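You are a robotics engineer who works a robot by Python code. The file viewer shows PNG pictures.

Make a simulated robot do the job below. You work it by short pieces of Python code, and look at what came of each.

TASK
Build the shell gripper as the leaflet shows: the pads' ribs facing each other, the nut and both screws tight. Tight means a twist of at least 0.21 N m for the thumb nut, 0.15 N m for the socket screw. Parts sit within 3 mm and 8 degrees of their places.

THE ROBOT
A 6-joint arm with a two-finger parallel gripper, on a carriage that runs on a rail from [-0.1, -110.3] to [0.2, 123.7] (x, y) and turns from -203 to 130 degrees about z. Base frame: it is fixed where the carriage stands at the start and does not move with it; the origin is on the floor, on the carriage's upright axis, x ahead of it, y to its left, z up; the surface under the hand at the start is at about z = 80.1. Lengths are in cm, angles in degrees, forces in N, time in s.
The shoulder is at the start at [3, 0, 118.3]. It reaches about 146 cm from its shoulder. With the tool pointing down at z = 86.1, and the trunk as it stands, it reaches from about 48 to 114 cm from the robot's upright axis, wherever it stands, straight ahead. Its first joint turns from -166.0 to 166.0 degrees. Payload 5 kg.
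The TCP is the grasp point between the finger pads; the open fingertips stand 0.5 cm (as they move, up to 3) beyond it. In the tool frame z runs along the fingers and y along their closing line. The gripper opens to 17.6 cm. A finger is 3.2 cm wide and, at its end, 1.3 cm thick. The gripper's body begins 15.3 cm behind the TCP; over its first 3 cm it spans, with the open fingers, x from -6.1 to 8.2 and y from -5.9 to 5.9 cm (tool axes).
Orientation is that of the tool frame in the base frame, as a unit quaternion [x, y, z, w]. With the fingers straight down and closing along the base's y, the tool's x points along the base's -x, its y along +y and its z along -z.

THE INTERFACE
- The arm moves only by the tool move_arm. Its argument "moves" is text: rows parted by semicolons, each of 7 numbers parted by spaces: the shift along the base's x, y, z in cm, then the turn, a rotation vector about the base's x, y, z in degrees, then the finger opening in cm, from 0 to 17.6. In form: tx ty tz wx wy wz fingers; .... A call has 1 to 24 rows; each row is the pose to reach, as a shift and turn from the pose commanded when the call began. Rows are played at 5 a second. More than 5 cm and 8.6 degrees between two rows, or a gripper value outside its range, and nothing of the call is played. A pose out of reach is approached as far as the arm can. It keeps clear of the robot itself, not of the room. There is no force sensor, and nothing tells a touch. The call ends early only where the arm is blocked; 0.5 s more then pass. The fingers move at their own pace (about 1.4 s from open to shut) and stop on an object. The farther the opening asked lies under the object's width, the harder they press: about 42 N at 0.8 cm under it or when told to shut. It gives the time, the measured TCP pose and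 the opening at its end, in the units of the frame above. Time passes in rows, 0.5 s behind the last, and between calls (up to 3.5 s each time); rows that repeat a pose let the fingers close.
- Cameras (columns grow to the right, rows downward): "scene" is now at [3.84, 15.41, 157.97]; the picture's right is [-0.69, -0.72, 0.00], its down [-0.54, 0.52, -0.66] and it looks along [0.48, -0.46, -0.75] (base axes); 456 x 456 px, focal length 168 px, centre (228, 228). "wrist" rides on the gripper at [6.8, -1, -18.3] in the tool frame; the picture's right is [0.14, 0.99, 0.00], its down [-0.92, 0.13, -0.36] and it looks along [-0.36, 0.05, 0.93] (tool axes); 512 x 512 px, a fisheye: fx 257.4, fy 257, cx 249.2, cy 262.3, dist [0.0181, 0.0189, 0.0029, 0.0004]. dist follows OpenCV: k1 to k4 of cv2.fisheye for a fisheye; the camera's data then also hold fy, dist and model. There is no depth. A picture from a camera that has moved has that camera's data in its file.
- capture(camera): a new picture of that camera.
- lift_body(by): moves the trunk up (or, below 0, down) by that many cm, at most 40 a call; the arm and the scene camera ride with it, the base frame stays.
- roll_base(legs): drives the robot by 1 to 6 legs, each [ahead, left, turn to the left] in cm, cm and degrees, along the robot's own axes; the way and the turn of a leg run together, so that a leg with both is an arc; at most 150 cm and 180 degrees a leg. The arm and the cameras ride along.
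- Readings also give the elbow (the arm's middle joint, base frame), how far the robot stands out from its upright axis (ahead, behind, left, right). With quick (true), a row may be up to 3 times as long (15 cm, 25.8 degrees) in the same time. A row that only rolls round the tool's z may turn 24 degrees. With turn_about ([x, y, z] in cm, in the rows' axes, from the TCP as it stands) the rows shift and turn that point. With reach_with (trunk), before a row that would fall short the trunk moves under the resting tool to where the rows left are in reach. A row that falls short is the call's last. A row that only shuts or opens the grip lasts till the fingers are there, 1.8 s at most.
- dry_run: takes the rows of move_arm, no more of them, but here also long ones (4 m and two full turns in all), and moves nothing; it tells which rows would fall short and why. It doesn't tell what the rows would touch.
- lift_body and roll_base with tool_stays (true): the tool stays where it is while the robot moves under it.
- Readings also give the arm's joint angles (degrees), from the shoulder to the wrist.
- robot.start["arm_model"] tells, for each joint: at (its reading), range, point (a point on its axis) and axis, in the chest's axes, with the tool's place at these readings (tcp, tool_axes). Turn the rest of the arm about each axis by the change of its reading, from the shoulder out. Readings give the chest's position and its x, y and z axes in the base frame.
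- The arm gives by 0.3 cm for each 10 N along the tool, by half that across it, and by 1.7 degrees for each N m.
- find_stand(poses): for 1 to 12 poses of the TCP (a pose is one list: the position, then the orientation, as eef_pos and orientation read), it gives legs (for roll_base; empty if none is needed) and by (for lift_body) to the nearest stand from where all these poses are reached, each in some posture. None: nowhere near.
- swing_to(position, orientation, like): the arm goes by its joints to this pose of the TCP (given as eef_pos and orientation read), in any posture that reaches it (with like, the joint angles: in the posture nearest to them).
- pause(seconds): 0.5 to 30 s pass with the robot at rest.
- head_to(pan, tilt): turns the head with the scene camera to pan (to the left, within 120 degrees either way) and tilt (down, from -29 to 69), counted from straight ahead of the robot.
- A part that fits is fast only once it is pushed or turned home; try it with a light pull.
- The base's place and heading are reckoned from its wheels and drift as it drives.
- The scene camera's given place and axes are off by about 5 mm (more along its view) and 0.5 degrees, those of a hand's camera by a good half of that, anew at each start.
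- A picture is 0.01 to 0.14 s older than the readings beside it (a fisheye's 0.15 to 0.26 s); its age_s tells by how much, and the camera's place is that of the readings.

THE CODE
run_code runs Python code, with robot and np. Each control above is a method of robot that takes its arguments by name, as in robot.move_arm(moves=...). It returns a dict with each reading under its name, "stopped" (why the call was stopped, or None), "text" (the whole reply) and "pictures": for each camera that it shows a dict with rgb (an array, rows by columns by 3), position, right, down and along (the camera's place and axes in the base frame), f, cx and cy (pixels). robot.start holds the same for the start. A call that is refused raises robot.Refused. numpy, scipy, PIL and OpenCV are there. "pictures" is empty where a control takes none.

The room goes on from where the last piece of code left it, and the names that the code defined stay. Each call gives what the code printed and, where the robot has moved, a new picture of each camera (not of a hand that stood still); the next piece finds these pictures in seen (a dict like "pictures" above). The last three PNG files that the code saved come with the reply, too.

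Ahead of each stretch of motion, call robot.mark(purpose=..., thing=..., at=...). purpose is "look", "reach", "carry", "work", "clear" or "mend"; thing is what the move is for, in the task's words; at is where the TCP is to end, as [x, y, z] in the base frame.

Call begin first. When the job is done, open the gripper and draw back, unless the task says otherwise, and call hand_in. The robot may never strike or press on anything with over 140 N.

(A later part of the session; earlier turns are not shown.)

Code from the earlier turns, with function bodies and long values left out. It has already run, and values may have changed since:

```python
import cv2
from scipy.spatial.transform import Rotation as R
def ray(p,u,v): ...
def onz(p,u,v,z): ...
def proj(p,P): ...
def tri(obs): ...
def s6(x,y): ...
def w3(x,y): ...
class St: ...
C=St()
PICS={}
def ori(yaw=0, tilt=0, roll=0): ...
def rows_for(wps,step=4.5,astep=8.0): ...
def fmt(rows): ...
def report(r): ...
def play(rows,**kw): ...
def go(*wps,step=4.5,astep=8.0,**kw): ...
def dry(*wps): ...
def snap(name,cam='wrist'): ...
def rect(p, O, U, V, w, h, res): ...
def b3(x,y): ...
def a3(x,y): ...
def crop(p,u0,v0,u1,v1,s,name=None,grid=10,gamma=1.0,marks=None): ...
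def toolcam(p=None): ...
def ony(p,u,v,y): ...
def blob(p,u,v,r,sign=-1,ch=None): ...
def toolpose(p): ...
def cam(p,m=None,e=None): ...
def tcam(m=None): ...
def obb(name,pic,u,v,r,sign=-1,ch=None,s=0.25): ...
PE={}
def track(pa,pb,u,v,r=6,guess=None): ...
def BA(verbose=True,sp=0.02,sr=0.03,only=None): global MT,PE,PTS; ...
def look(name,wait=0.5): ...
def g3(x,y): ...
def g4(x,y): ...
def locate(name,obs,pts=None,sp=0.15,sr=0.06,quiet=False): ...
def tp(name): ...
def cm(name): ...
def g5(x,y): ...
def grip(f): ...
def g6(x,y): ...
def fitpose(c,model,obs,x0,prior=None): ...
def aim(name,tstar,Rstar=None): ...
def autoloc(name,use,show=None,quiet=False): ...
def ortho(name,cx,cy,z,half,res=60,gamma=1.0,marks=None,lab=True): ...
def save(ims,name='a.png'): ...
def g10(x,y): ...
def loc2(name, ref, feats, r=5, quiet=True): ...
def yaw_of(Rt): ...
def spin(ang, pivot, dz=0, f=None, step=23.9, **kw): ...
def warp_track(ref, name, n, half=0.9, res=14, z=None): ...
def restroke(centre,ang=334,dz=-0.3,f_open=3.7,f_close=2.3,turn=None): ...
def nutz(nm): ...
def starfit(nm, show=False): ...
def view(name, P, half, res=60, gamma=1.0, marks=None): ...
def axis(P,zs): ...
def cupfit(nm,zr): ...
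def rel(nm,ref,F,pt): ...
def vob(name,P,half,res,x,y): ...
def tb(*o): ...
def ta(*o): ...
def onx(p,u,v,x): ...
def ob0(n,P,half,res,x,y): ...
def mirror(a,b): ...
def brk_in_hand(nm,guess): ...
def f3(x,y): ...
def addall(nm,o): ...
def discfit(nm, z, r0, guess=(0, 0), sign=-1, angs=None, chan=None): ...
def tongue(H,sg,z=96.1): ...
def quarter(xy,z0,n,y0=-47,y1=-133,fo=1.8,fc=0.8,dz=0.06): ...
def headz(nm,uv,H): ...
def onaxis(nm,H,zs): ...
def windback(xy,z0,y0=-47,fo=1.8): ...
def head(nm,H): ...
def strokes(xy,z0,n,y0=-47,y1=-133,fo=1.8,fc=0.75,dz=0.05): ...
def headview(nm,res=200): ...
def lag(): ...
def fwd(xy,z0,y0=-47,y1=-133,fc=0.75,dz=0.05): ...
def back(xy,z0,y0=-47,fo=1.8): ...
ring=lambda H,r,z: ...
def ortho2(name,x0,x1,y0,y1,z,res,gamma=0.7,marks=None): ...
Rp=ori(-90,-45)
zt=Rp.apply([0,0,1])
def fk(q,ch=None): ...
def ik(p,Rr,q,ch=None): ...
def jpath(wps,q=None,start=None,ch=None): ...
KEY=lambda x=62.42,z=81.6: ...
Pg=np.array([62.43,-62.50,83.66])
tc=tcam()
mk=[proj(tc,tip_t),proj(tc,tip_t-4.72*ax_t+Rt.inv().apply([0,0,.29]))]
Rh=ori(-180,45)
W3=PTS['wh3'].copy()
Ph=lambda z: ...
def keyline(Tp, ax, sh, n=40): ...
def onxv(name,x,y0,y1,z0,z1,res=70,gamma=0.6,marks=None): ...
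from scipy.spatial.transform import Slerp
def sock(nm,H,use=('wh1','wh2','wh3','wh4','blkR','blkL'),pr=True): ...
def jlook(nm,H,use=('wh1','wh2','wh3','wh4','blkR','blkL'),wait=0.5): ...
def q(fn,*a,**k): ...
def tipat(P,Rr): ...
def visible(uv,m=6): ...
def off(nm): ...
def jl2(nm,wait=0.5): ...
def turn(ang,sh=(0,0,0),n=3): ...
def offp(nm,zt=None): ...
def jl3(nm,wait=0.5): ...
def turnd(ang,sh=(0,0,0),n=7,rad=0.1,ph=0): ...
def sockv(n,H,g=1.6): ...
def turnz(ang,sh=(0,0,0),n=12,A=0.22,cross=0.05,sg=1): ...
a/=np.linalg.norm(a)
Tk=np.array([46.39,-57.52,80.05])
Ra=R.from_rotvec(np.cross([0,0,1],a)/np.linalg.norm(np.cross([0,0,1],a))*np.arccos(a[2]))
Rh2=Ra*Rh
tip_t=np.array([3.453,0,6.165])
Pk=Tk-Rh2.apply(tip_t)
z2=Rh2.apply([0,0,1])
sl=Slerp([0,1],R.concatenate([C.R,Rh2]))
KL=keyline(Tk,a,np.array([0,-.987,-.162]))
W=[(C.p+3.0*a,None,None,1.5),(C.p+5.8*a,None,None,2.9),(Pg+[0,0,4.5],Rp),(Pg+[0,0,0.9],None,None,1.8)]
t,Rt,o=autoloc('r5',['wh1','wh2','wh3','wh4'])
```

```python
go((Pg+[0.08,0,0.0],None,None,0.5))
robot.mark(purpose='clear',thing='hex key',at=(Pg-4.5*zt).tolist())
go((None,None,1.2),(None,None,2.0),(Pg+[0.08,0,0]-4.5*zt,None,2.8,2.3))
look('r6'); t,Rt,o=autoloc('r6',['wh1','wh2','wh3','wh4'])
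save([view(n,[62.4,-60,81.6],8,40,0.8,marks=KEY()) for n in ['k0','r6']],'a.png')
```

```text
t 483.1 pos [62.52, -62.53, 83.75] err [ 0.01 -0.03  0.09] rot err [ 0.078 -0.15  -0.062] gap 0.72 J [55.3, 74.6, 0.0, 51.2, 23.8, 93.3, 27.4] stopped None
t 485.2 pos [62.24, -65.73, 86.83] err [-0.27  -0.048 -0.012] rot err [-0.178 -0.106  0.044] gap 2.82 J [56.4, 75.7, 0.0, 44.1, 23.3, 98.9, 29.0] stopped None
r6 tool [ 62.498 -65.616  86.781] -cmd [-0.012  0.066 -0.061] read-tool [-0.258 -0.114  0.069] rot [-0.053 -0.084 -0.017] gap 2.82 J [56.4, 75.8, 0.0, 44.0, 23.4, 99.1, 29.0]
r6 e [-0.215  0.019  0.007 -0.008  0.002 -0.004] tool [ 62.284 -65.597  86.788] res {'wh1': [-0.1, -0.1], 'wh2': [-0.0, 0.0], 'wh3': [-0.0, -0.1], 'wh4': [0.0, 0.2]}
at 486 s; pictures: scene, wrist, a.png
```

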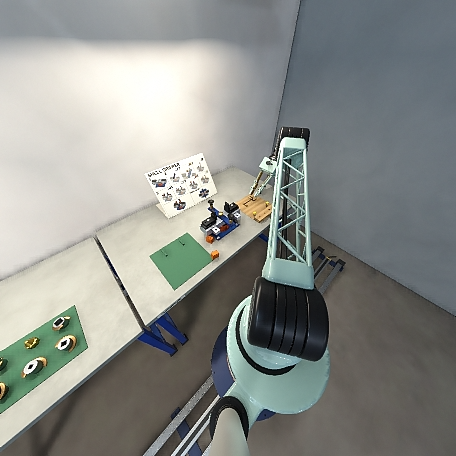

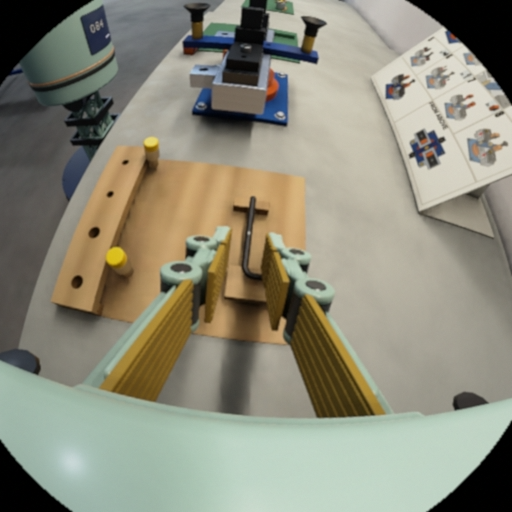

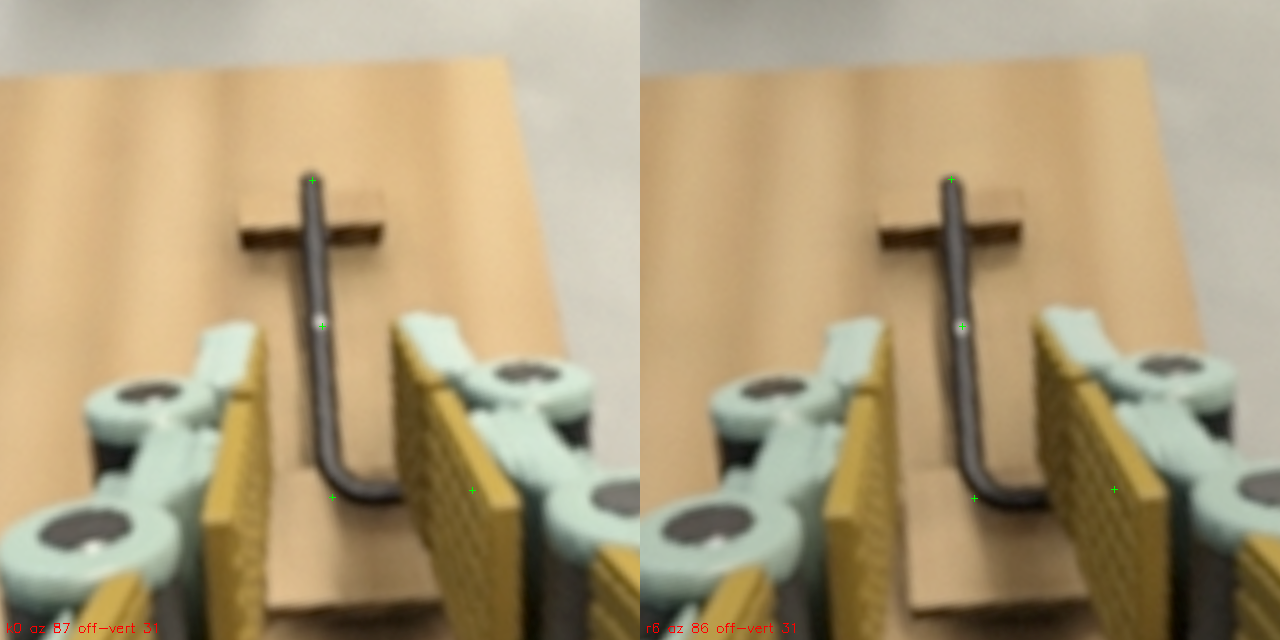

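```python
def best(K,maxn=12):
    L=[]
    for n,p in PICS.items():
        if p.get('model')!='fisheye' or n=='tmp': continue
        c=cm(n); uv=proj(c,K); d=np.array(K)-c['position']
        if visible(uv,8): L.append((round(float(np.linalg.norm(d)),1),n,round(np.degrees(np.arctan2(d[1],d[0]))),round(np.degrees(np.arccos(-d[2]/np.linalg.norm(d))))))
    L.sort(); return L[:maxn]
P1c=[44.5,-13.1,82.5]; P2c=[54.7,-17.6,82.5]
print(best(P1c,25)); print(best(P2c,25)); print(best([92,-28,88],10))
```

```text
[(18.4, 'e1', 85, 6), (18.4, 'e2', 85, 6), (23.7, 'e0', 81, 4), (31.5, 'j0', 159, 18), (31.5, 'j1', 160, 18), (31.8, 'i5', 160, 18), (32.0, 'f4', 169, 26), (32.3, 'f3', 170, 26), (32.7, 'w9', 113, 35), (32.9, 'i4', 161, 17), (33.2, 'f2', 170, 25), (33.3, 'j3', 175, 26), (33.5, 'j5', 175, 26), (33.5, 'w_now', 175, 26), (33.6, 'w8', 113, 34), (33.9, 'i3', 159, 17), (34.1, 'd5', 116, 20), (34.2, 'd4', 116, 20), (34.3, 'j4', 175, 25), (34.4, 'w11', 77, 57), (35.1, 'w7', 113, 32), (35.2, 'j2', 172, 32), (35.4, 'd3', 116, 19), (35.4, 'i6', 172, 32), (36.0, 'd2', 117, 19)]
[(21.2, 'e1', -15, 30), (21.2, 'e2', -15, 30), (26.0, 'e0', -15, 25), (26.0, 'w5', 145, 43), (29.1, 'f4', -152, 8), (29.4, 'f3', -151, 8), (29.4, 'w4', 144, 36), (29.9, 'j0', -46, 3), (29.9, 'j1', -51, 3), (29.9, 'w9', 77, 26), (30.3, 'i5', -49, 3), (30.3, 'j3', -144, 10), (30.5, 'f2', -150, 8), (30.6, 'j5', -145, 10), (30.6, 'w_now', -145, 10), (30.8, 'w8', 77, 25), (30.9, 'j2', -168, 16), (31.2, 'i6', -167, 16), (31.4, 'i4', -53, 3), (31.5, 'j4', -144, 10), (32.0, 'e5', 104, 27), (32.2, 'e4', 104, 27), (32.2, 'n5', 137, 27), (32.4, 'w7', 77, 24), (32.5, 'i3', -45, 3)]
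[(26.7, 'w5', -1, 59), (28.6, 'w2', 10, 51), (28.6, 'w2b', 10, 51), (29.5, 'w4', 0, 52), (32.7, 'c7', -4, 36), (32.8, 'c10', -5, 36), (32.8, 'c3', -5, 36), (32.8, 'c4', -5, 36), (32.8, 'c5', -5, 36), (32.8, 'c8', -5, 36)]
at 486 s; pictures: none, as the robot has not moved
```

```python
save([[view(n,P1c,4.5,45,0.7) for n in ['e1','j3','w9','w11']],[view(n,P2c,4.5,45,0.7) for n in ['e1','w5','w4','w9']],[view(n,P2c,4.5,45,0.7) for n in ['f4','j0','q17','q33']]],'a.png')
save([view('w5',[93,-28,87],14,50,1.0)],'b.png')
```

```text
at 486 s; pictures: a.png, b.png
```

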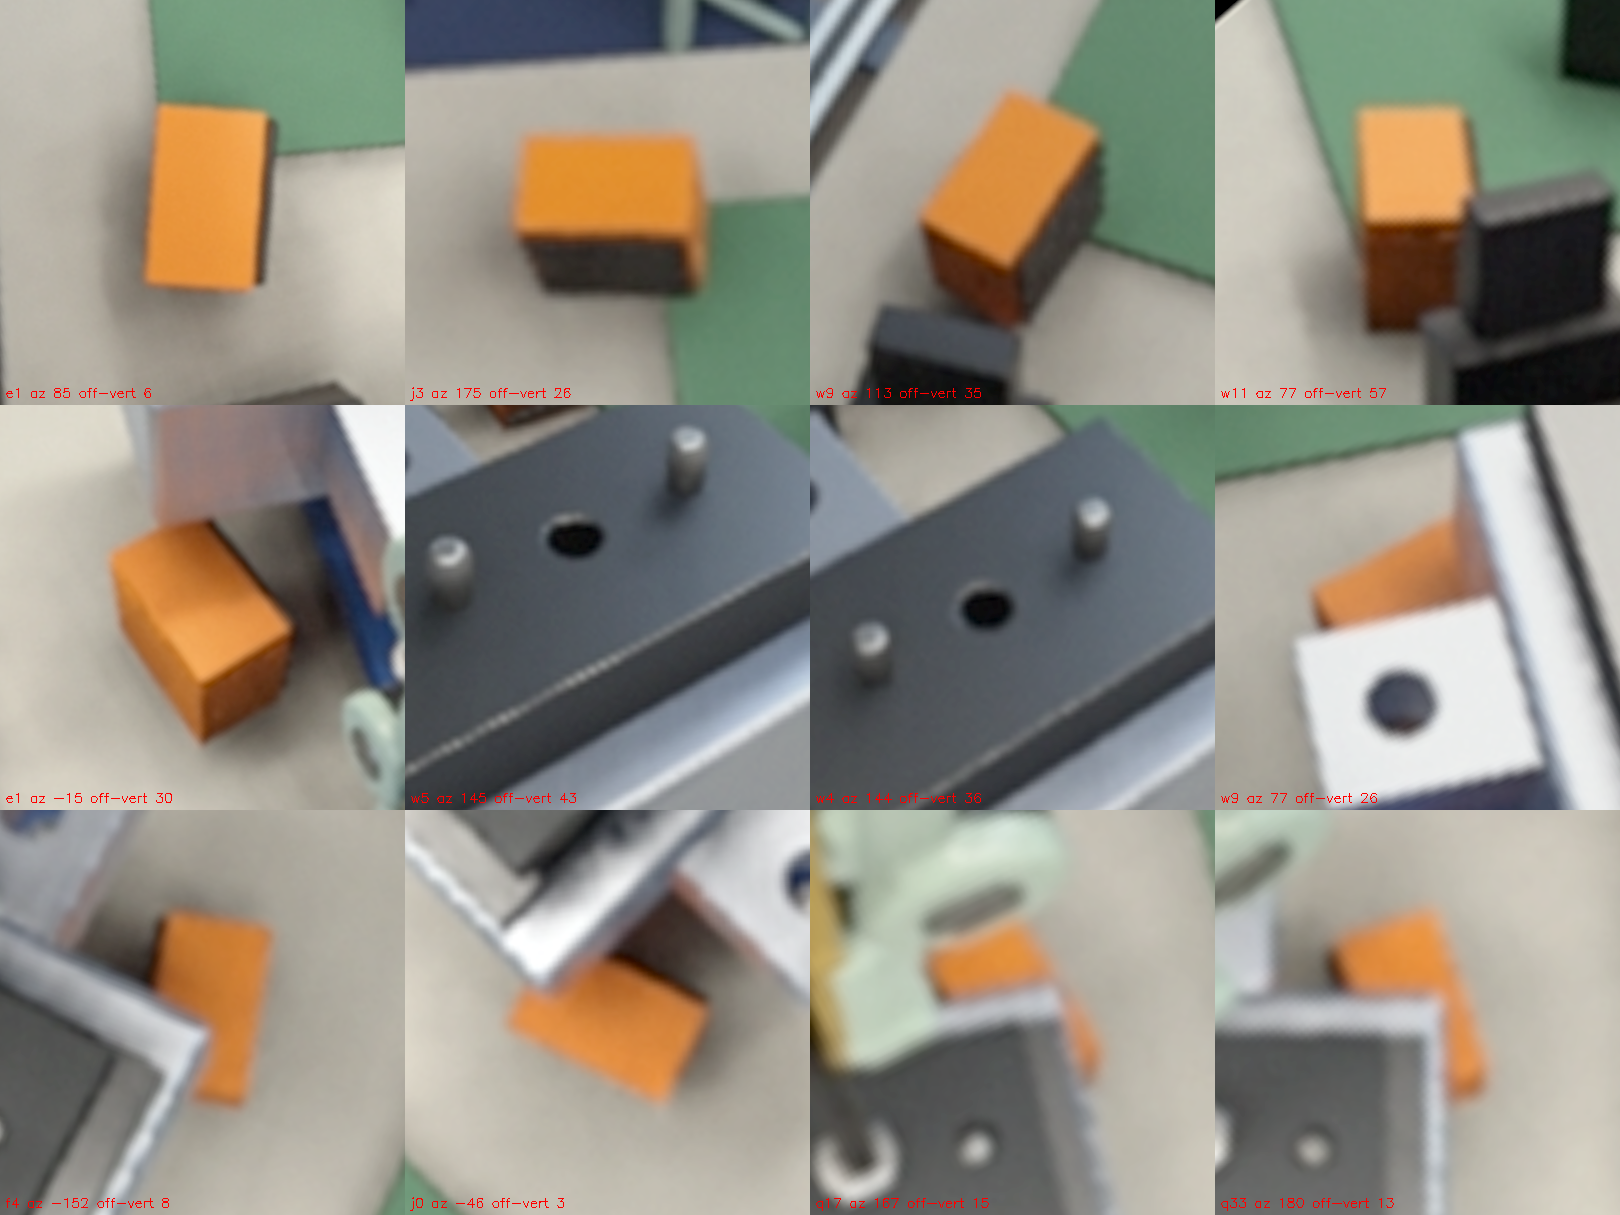

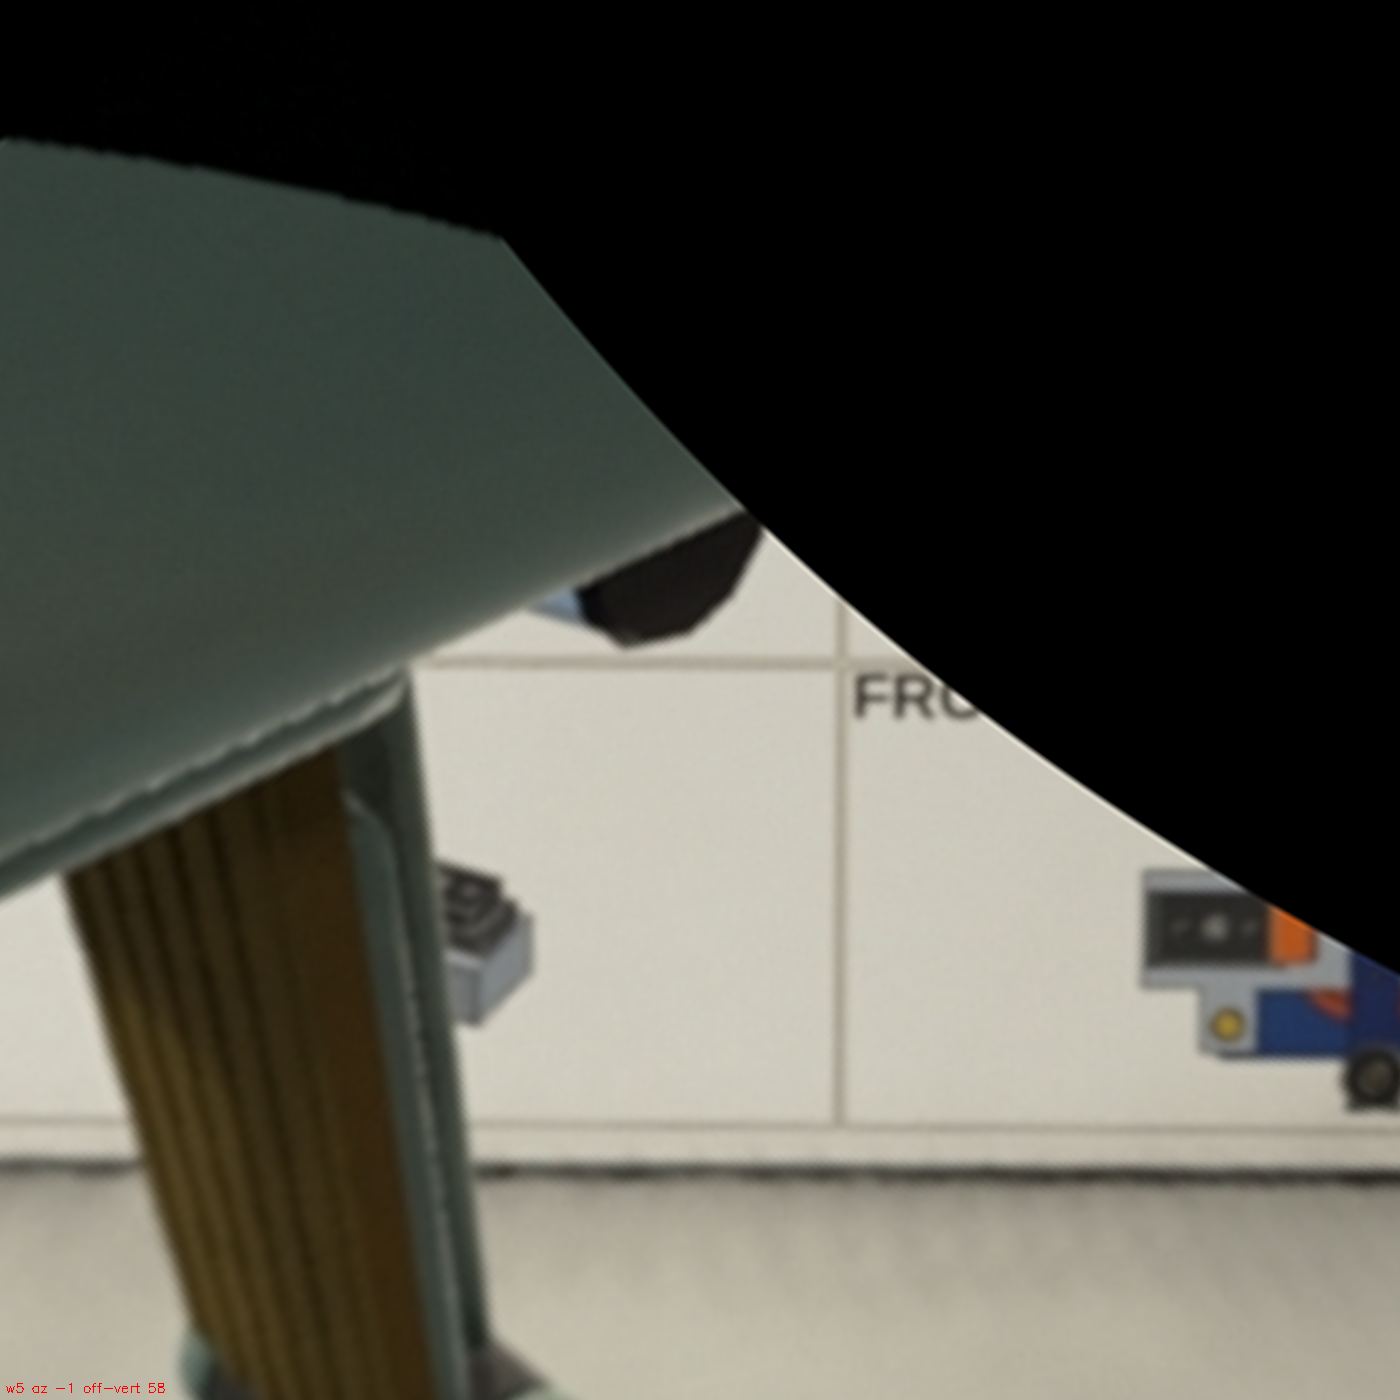

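```python
print(best([91,-42,85],10)); print(best([97,-42,95],10)); print(best([97,-30,95],10))
cands=[l[1] for l in best([91,-42,85],30)]
print(cands)
def leaf(n,y0,y1,s0,s1,res,tilt=np.radians(35)):
    # leaflet plane: bottom edge from leafL to leafR, leaning back
    A=PTS['leafL']; B=PTS['leafR']; U=(B-A)/np.linalg.norm(B-A); Hh=np.cross([0,0,1.],U); up=np.cos(tilt)*Hh+np.sin(tilt)*np.array([0,0,1.])
    return rect(cm(n),A+U*y0+up*s1,U,-up,y1-y0,s1-s0,res)
save([[leaf(n,-2,46,-1,40,16) for n in ['c7','w2']],[leaf(n,-2,46,-1,40,16) for n in ['m8','w13']]],'a.png')
```

```text
[(31.3, 'w2b', -26, 48), (31.4, 'w2', -26, 48), (37.9, 'c7', -41, 39), (38.0, 'c9', -41, 39), (38.1, 'c10', -41, 39), (38.1, 'c3', -41, 39), (38.1, 'c4', -41, 39), (38.1, 'c5', -41, 39), (38.1, 'c8', -41, 39), (38.2, 'c6', -41, 38)]
[(30.8, 'w2', -21, 69), (30.8, 'w2b', -21, 69), (37.5, 'w3', -26, 63), (44.7, 'h4', -13, 67), (48.3, 'm8', -11, 58), (48.4, 'm7', -11, 59), (48.8, 'm6', -10, 59), (48.9, 'm5', -10, 59), (49.5, 'm4', -9, 59), (51.8, 'q25', -36, 61)]
[(47.6, 'q22', -21, 58), (47.8, 'm8', 6, 58), (47.9, 'q21', -21, 58), (47.9, 'q9', -21, 58), (48.0, 'm7', 6, 58), (48.4, 'm6', 6, 59), (48.6, 'm5', 7, 58), (48.6, 'q8', -21, 58), (48.8, 'q20', -20, 58), (49.2, 'q7', -20, 58)]
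['w2b', 'w2', 'c7', 'c9', 'c10', 'c3', 'c4', 'c5', 'c8', 'c6', 'w3', 'c2', 'g8', 'g9', 'g7', 'e5', 'e4', 'k1', 'k2', 'e3', 'r5', 'h4', 'k3', 'j2', 'r6', 'i6', 'k0', 'f4', 'q17', 'f3']
at 486 s; pictures: a.png
```

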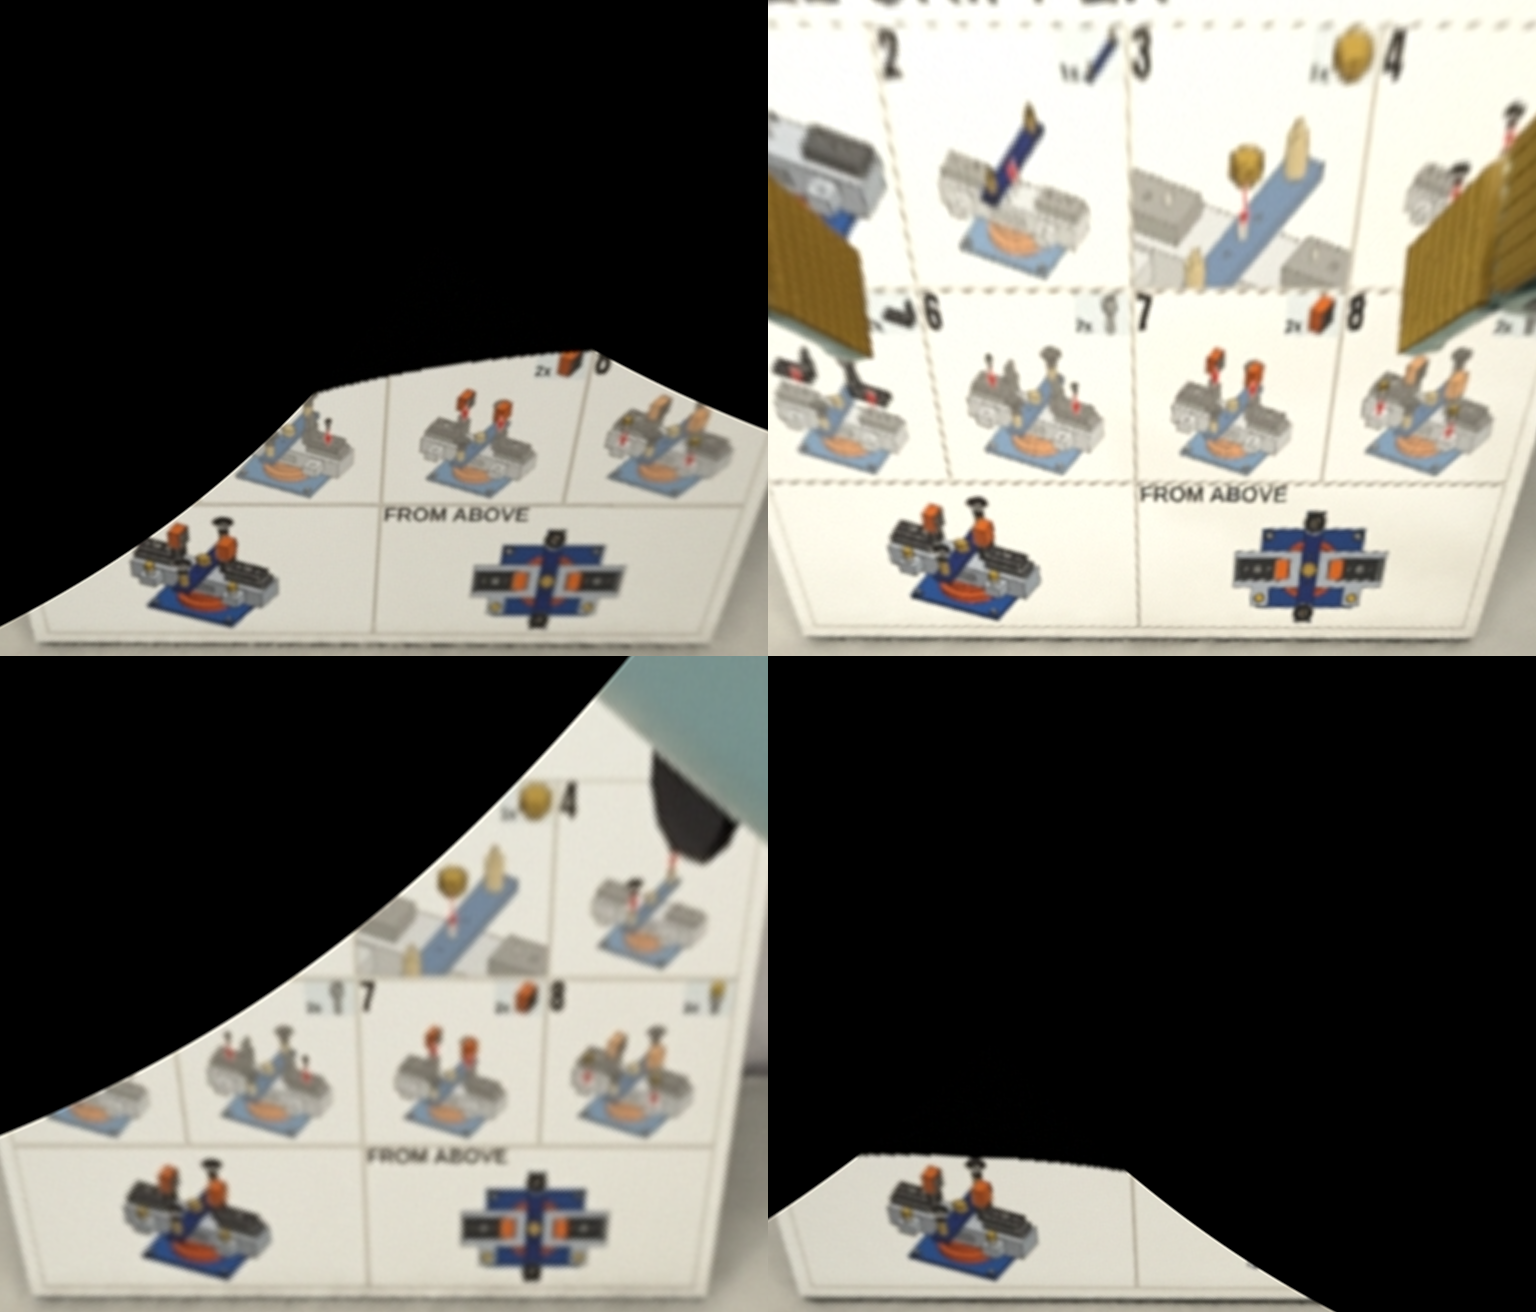

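```python
a1=leaf('w2',26,38,0,9,110,np.radians(39)); a2=leaf('w5',26,38,0,9,110,np.radians(39))
save([a1],'a.png'); save([a2],'b.png')
```

```text
at 486 s; pictures: a.png, b.png
```

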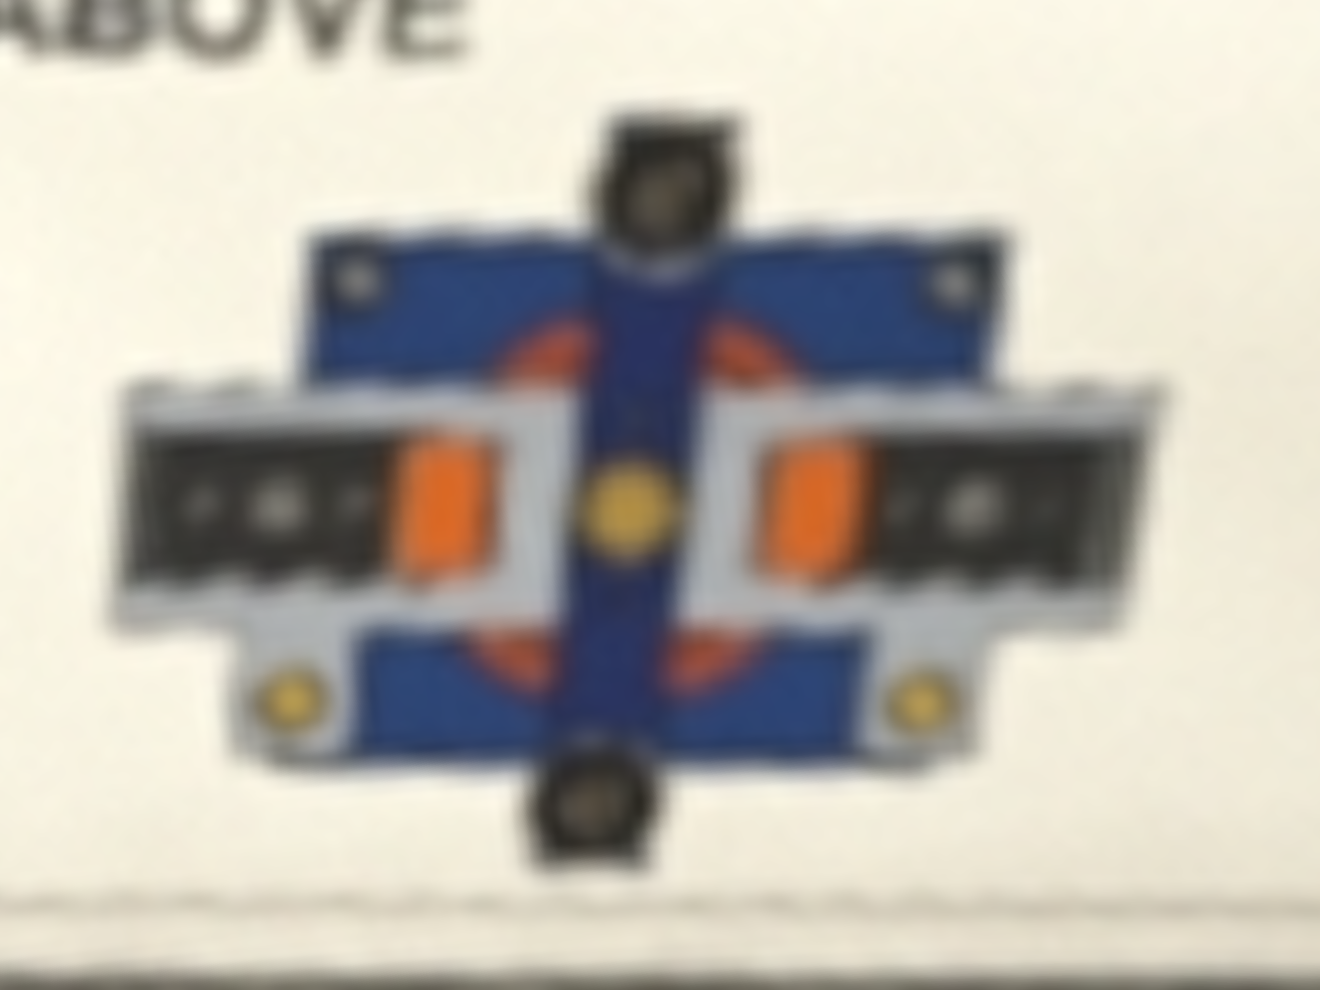

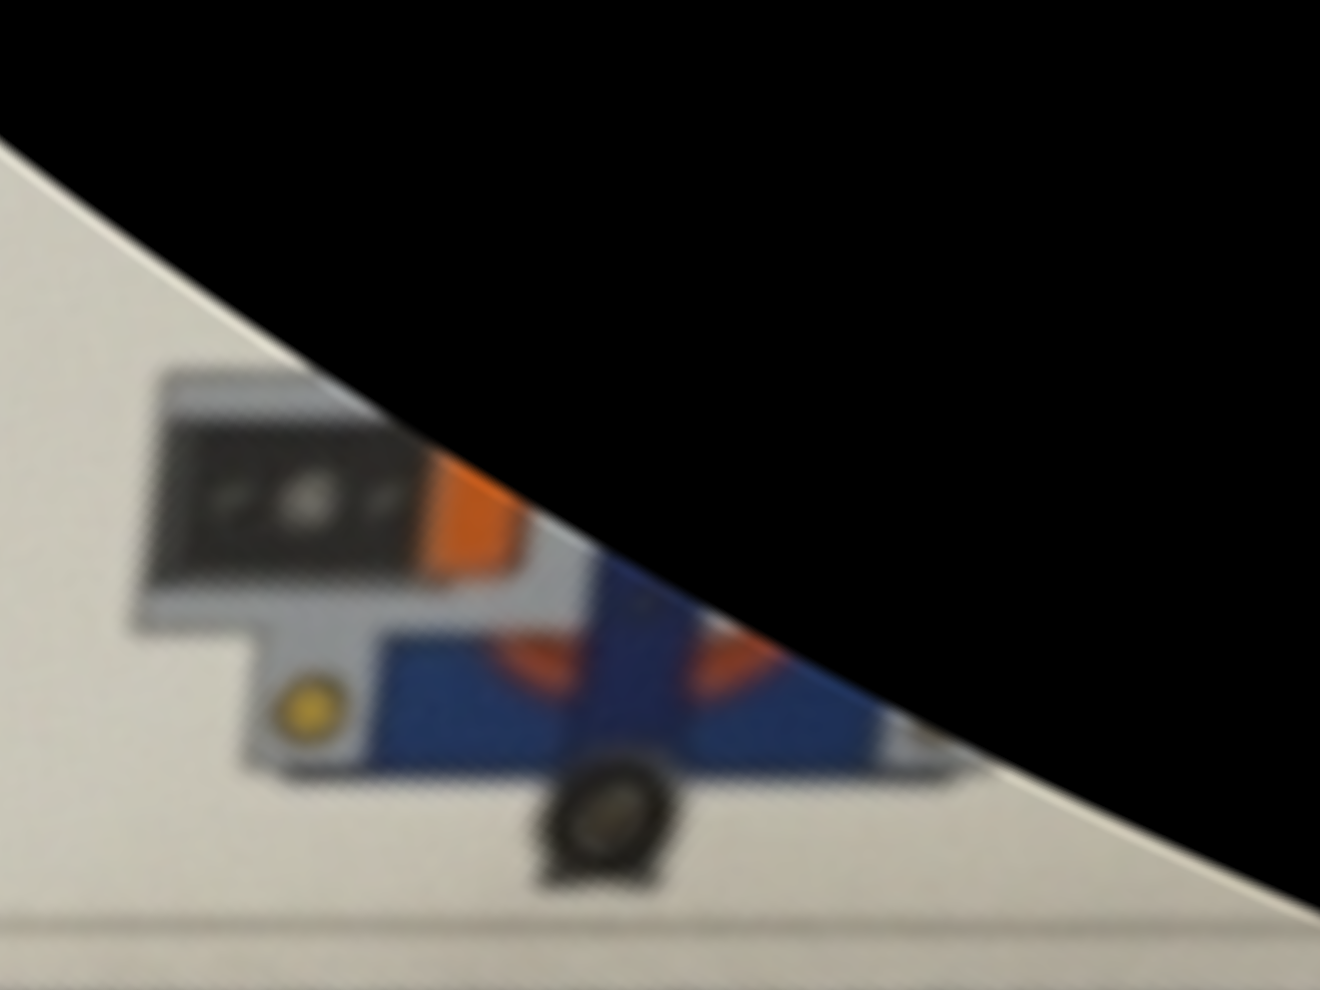

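```python
def boxpts(c,yaw,dims,rx=0,ry=0):
    Rb=R.from_euler('ZYX',[yaw,ry,rx],degrees=True); L,T,H=dims
    return np.array(c)+Rb.apply([[sx*L/2,sy*T/2,z] for z in (0,H) for sx,sy in ((-1,-1),(1,-1),(1,1),(-1,1))])
ED=[(0,1),(1,2),(2,3),(3,0),(4,5),(5,6),(6,7),(7,4),(0,4),(1,5),(2,6),(3,7)]
def viewb(name,P,half,res,boxes,gamma=0.7,c=None):
    c=cm(name) if c is None else c; P=np.array(P,float); o=np.array(c['position']); d=P-o; d/=np.linalg.norm(d)
    U=np.cross(d,[0,0,1.]); U/=np.linalg.norm(U); V=np.cross(d,U)
    im=rect(c,P-half*U-half*V,U,V,2*half,2*half,res); im=(255*(im/255.)**gamma).astype(np.uint8).copy()
    def px(m):
        e=np.array(m)-o; e=e*((P-o)@d)/(e@d)+o-P; return np.array([(e@U+half)*res,(e@V+half)*res])
    for B in boxes:
        for i,j in ED:
            a,b=px(B[i]),px(B[j]); n=max(2,int(np.linalg.norm(a-b)/9))
            for s in np.linspace(0,1,n): cv2.circle(im,tuple(np.round(a+(b-a)*s-.5).astype(int).tolist()),1,(0,255,255),-1)
    cv2.putText(im,'%s az %.0f off-vert %.0f'%(name,np.degrees(np.arctan2(d[1],d[0])),np.degrees(np.arccos(-d[2]))),(5,im.shape[0]-8),0,0.45,(255,0,0),1)
    return im
PD=(3.85,2.35,3.45)
B2=boxpts([54.68,-17.56,79.85],17.5,PD); BODY=boxpts([58.93,-30.35,84.2],0,(6.15,27.3,4.08)); BLK=boxpts([53.85,-21.85,85.7],0,(4,3.3,2.17))
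print([n for n in ['e0','e1','j0','f4','w9','j5','q1','q22'] if n in PE])
save([[viewb(n,[55,-17.8,83.5],5,50,[B2,BODY,BLK]) for n in r] for r in [['e1','e0','j0'],['w9','j5','w11']]],'a.png')
```

```text
['e0', 'j0', 'f4', 'w9', 'q1']
at 486 s; pictures: a.png
```

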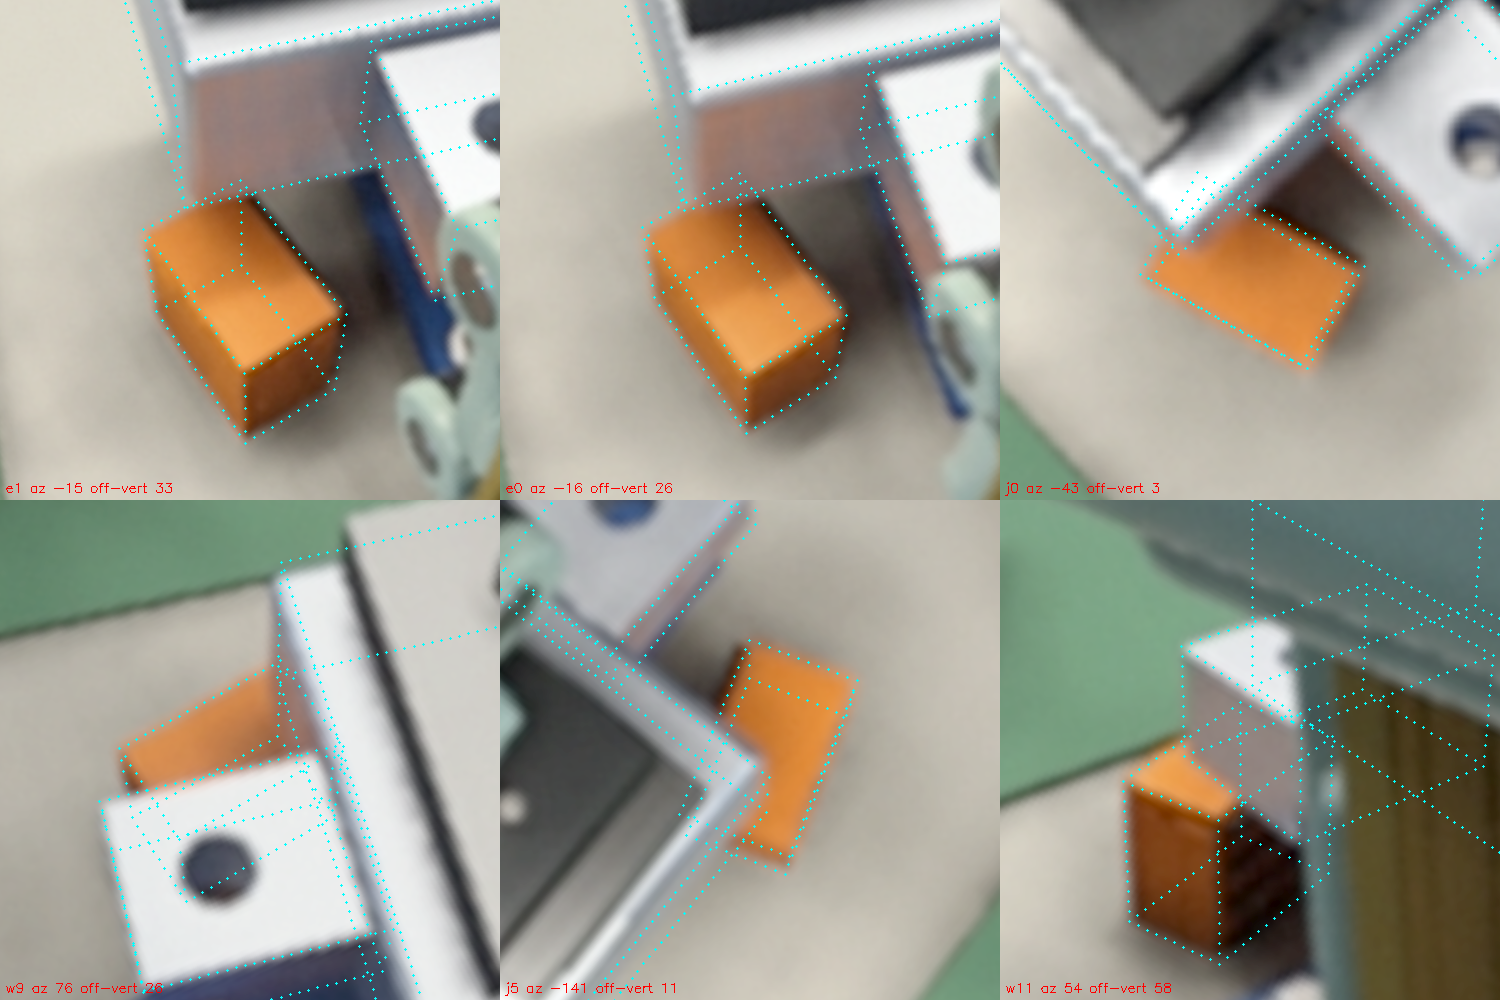

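```python
def padR(yaw): return R.from_euler('z',yaw,degrees=True)   # x: ribs' side, z up
Rg2=ori(-72.5,25); pc2=np.array([54.68,-17.56,79.85]); G2=pc2+padR(-72.5).apply([-2.205,0,3.85]); z2=Rg2.apply([0,0,1]); print(G2)
Rl=ori(-90,25); GL=np.array([58.94,-25.35,93.25])+padR(-90).apply([-2.205,0,3.85])
W=[([61,-60,97],ori(-88,-28),3.4),([57,-36,102],ori(-80,0),4.4),([53.4,-15,100],ori(-73,20),5.0),(G2-6.5*z2,Rg2,5.0)]
W2=[(G2,),(G2+[-0.8,2.6,0.4],),([53.3,-13.2,98],),(GL+[0,0,4.5],Rl),(GL,)]
jpath(W+W2); dry(*(W+W2))
```

```text
[ 54.017 -15.457  83.7  ]
[52 55 73 16 76 28] travel [ 4 21 29  7 23  2] minJ5 76  
[ 34  30 118   0  32  46] travel [19 25 45 16 44 18] minJ5 32  
[  5  25 141 -70  20 136] travel [29  5 23 70 17 90] minJ5 17  
[  -1   38  144 -111   26  185] travel [ 6 13  4 41  6 49] minJ5 20 LIMIT [6] 
[   2   45  143 -125   29  196] travel [ 3  7  1 13  3 11] minJ5 26 LIMIT [6] 
[  -1   45  144 -123   29  198] travel [3 0 1 2 0 2] minJ5 29 LIMIT [6] 
[  0  28 143 -87  24 158] travel [ 0 17  1 36  5 40] minJ5 24 LIMIT [6] 
[  9  28 129 -56  30 132] travel [ 9  1 14 31  6 26] minJ5 24  
[  9  32 130 -64  28 141] travel [0 4 1 8 3 9] minJ5 28  
would fall short: row 4, 5, 6, 7 (row 4: joint 6 at its end (1 is at the shoulder); short by 2.5 cm and 2.0 degrees; another posture of the arm reaches the last pose; with reach_with the robot looks for a place from which the rows are in reach)
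at 486 s; pictures: scene, wrist
```

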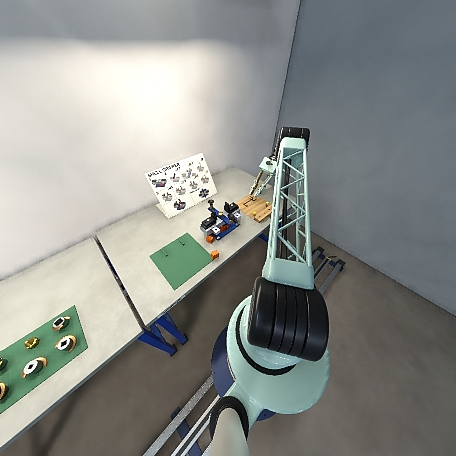

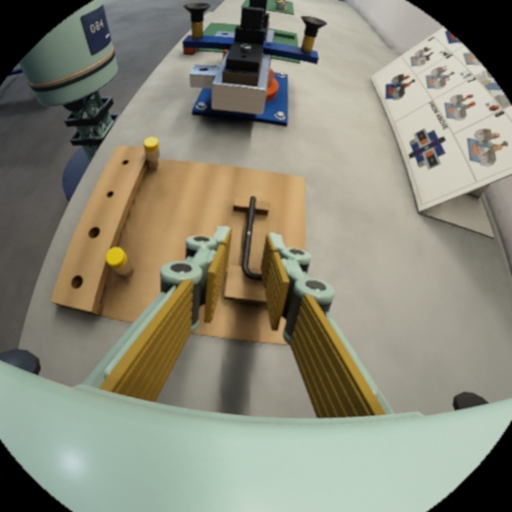

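```python
Rg2=ori(107.5,-25); Rl=ori(90,-25); print(Rg2.apply([0,0,1]),z2)
W=[([61,-60,97],ori(-60,-28),3.4),([57.5,-38,102],ori(20,-12),4.4),([53.6,-16,100.5],ori(95,-20),5.0),(G2-6.5*z2,Rg2,5.0)]
W2=[(G2,),(G2+[-0.8,2.6,0.4],),([53.3,-13.2,98],),(GL+[0,0,4.5],Rl),(GL,)]
o=jpath(W+W2); dry(*(W+W2)); print(len(rows_for(W)))
```

```text
[ 0.127 -0.403 -0.906] [ 0.127 -0.403 -0.906]
[48 58 67  6 83 10] travel [ 8 18 23 18 16 19] minJ5 83  
[ 30  33 111 -13  44 -40] travel [18 24 44 19 39 50] minJ5 44  
[  5  25 138 -57  24 -47] travel [25  8 27 43 20 13] minJ5 24  
[  -1   38  144 -111   26    5] travel [ 6 13  7 55  6 52] minJ5 22  
[   2   45  143 -125   29   16] travel [ 3  7  1 13  3 11] minJ5 26  
[  -1   45  144 -123   29   18] travel [3 0 1 2 0 2] minJ5 29  
[  0  28 143 -87  24 -22] travel [ 0 17  1 36  5 40] minJ5 24  
[  9  28 129 -56  30 -48] travel [ 9  1 14 31  6 26] minJ5 24  
[  9  32 130 -64  28 -39] travel [0 4 1 8 3 9] minJ5 28  
would fall short: row 3, 4, 5, 6, 7, 8 (row 3: joint 3 at its end (1 is at the shoulder); short by 6.0 cm and 75.0 degrees; another posture of the arm reaches the last pose; with reach_with the robot looks for a place from which the rows are in reach)
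29
at 486 s; pictures: scene, wrist
```

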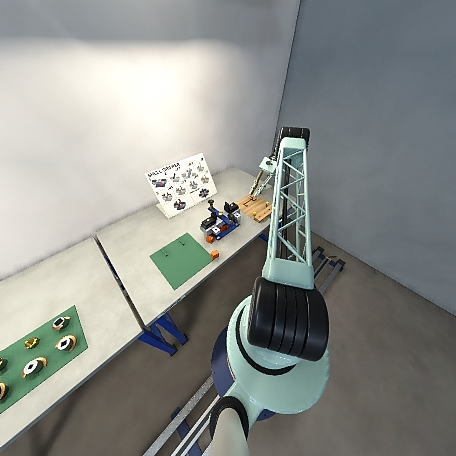

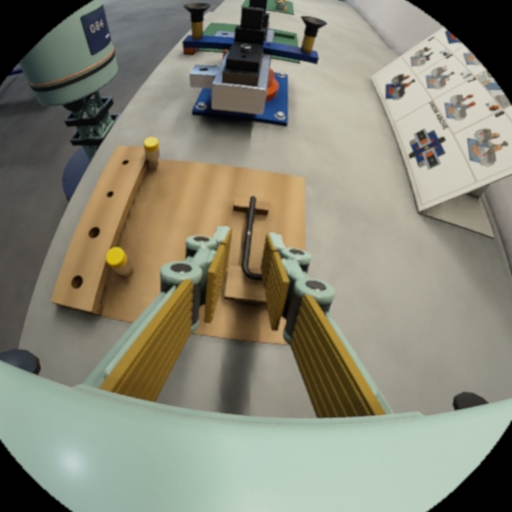

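```python
def fmt(rows):
    out=[]; prev=np.zeros(3)
    for p,Rr,f in rows:
        v=np.degrees((Rr*C.R.inv()).as_rotvec()); n=np.linalg.norm(v)
        if n>90:
            v2=v*(n-360)/n
            if np.linalg.norm(v2-prev)<np.linalg.norm(v-prev): v=v2
        prev=v; out.append(' '.join('%.3f'%x for x in list(p-C.p)+list(v)+[f]))
    return '; '.join(out)
dry(*(W+W2))
rs=rows_for(W+W2,12,20); print(len(rs)); print(robot.dry_run(moves=fmt(rs[:24]))['text'])
```

```text
every row is in reach
18
every row is in reach
at 486 s; pictures: scene, wrist
```

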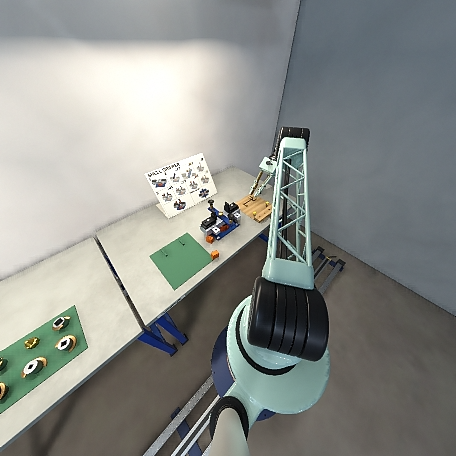

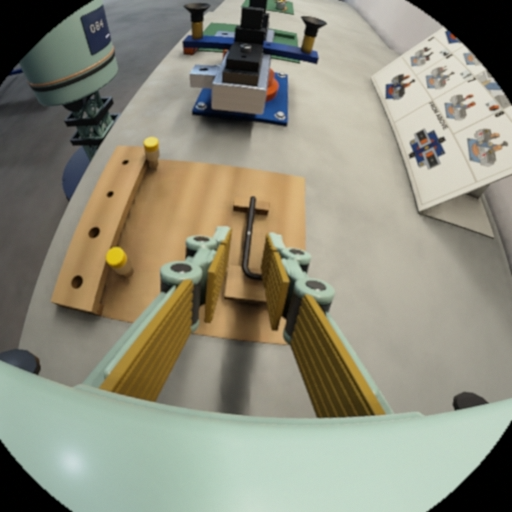

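```python
robot.mark(purpose='reach',thing='pad',at=G2.tolist())
rs=rows_for(W); play(rs[:24]); look('s0'); play(rs[24:]); look('s1')
def vloc(nm,extra=(),quiet=False):
    c=cam(PICS[nm]); use=[k for k in ('blkL','blkR','wh1','wh2','wh3','wh4') if visible(proj(c,PTS[k]),7)]
    return use
print(vloc('s0'),vloc('s1'))
save([cv2.resize(PICS[n]['rgb'],(900,900),interpolation=cv2.INTER_CUBIC) for n in ['s0','s1']],'a.png')
```

```text
t 491.0 pos [54.27, -20.46, 100.75] err [-0.11 -0.06 -0.05] rot err [-0.527 -0.05   0.113] gap 4.9 J [10.4, 26.2, 0.0, 133.1, -45.6, 27.1, -48.3] stopped None
s0 tool [ 54.249 -20.514 100.678] -cmd [-0.131 -0.114 -0.122] read-tool [-0.009  0.004  0.062] rot [ 0.057  0.081 -0.281] gap 4.9 J [10.7, 26.2, 0.0, 132.9, -44.4, 27.0, -49.5]
t 493.3 pos [53.22, -12.79, 89.47] err [ 0.029  0.047 -0.121] rot err [ 0.043 -0.074  0.187] gap 4.9 J [-0.8, 37.7, 0.0, 144.5, -111.5, 25.8, 5.1] stopped None
s1 tool [ 53.284 -12.752  89.597] -cmd [0.093 0.085 0.006] read-tool [-0.024 -0.048 -0.147] rot [ 0.087 -0.232 -0.036] gap 4.9 J [-0.7, 37.7, 0.0, 144.5, -111.4, 25.7, 5.1]
['blkR', 'wh2', 'wh3', 'wh4'] ['blkL', 'blkR', 'wh1', 'wh2', 'wh3', 'wh4']
at 494 s; pictures: scene, wrist, a.png
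```

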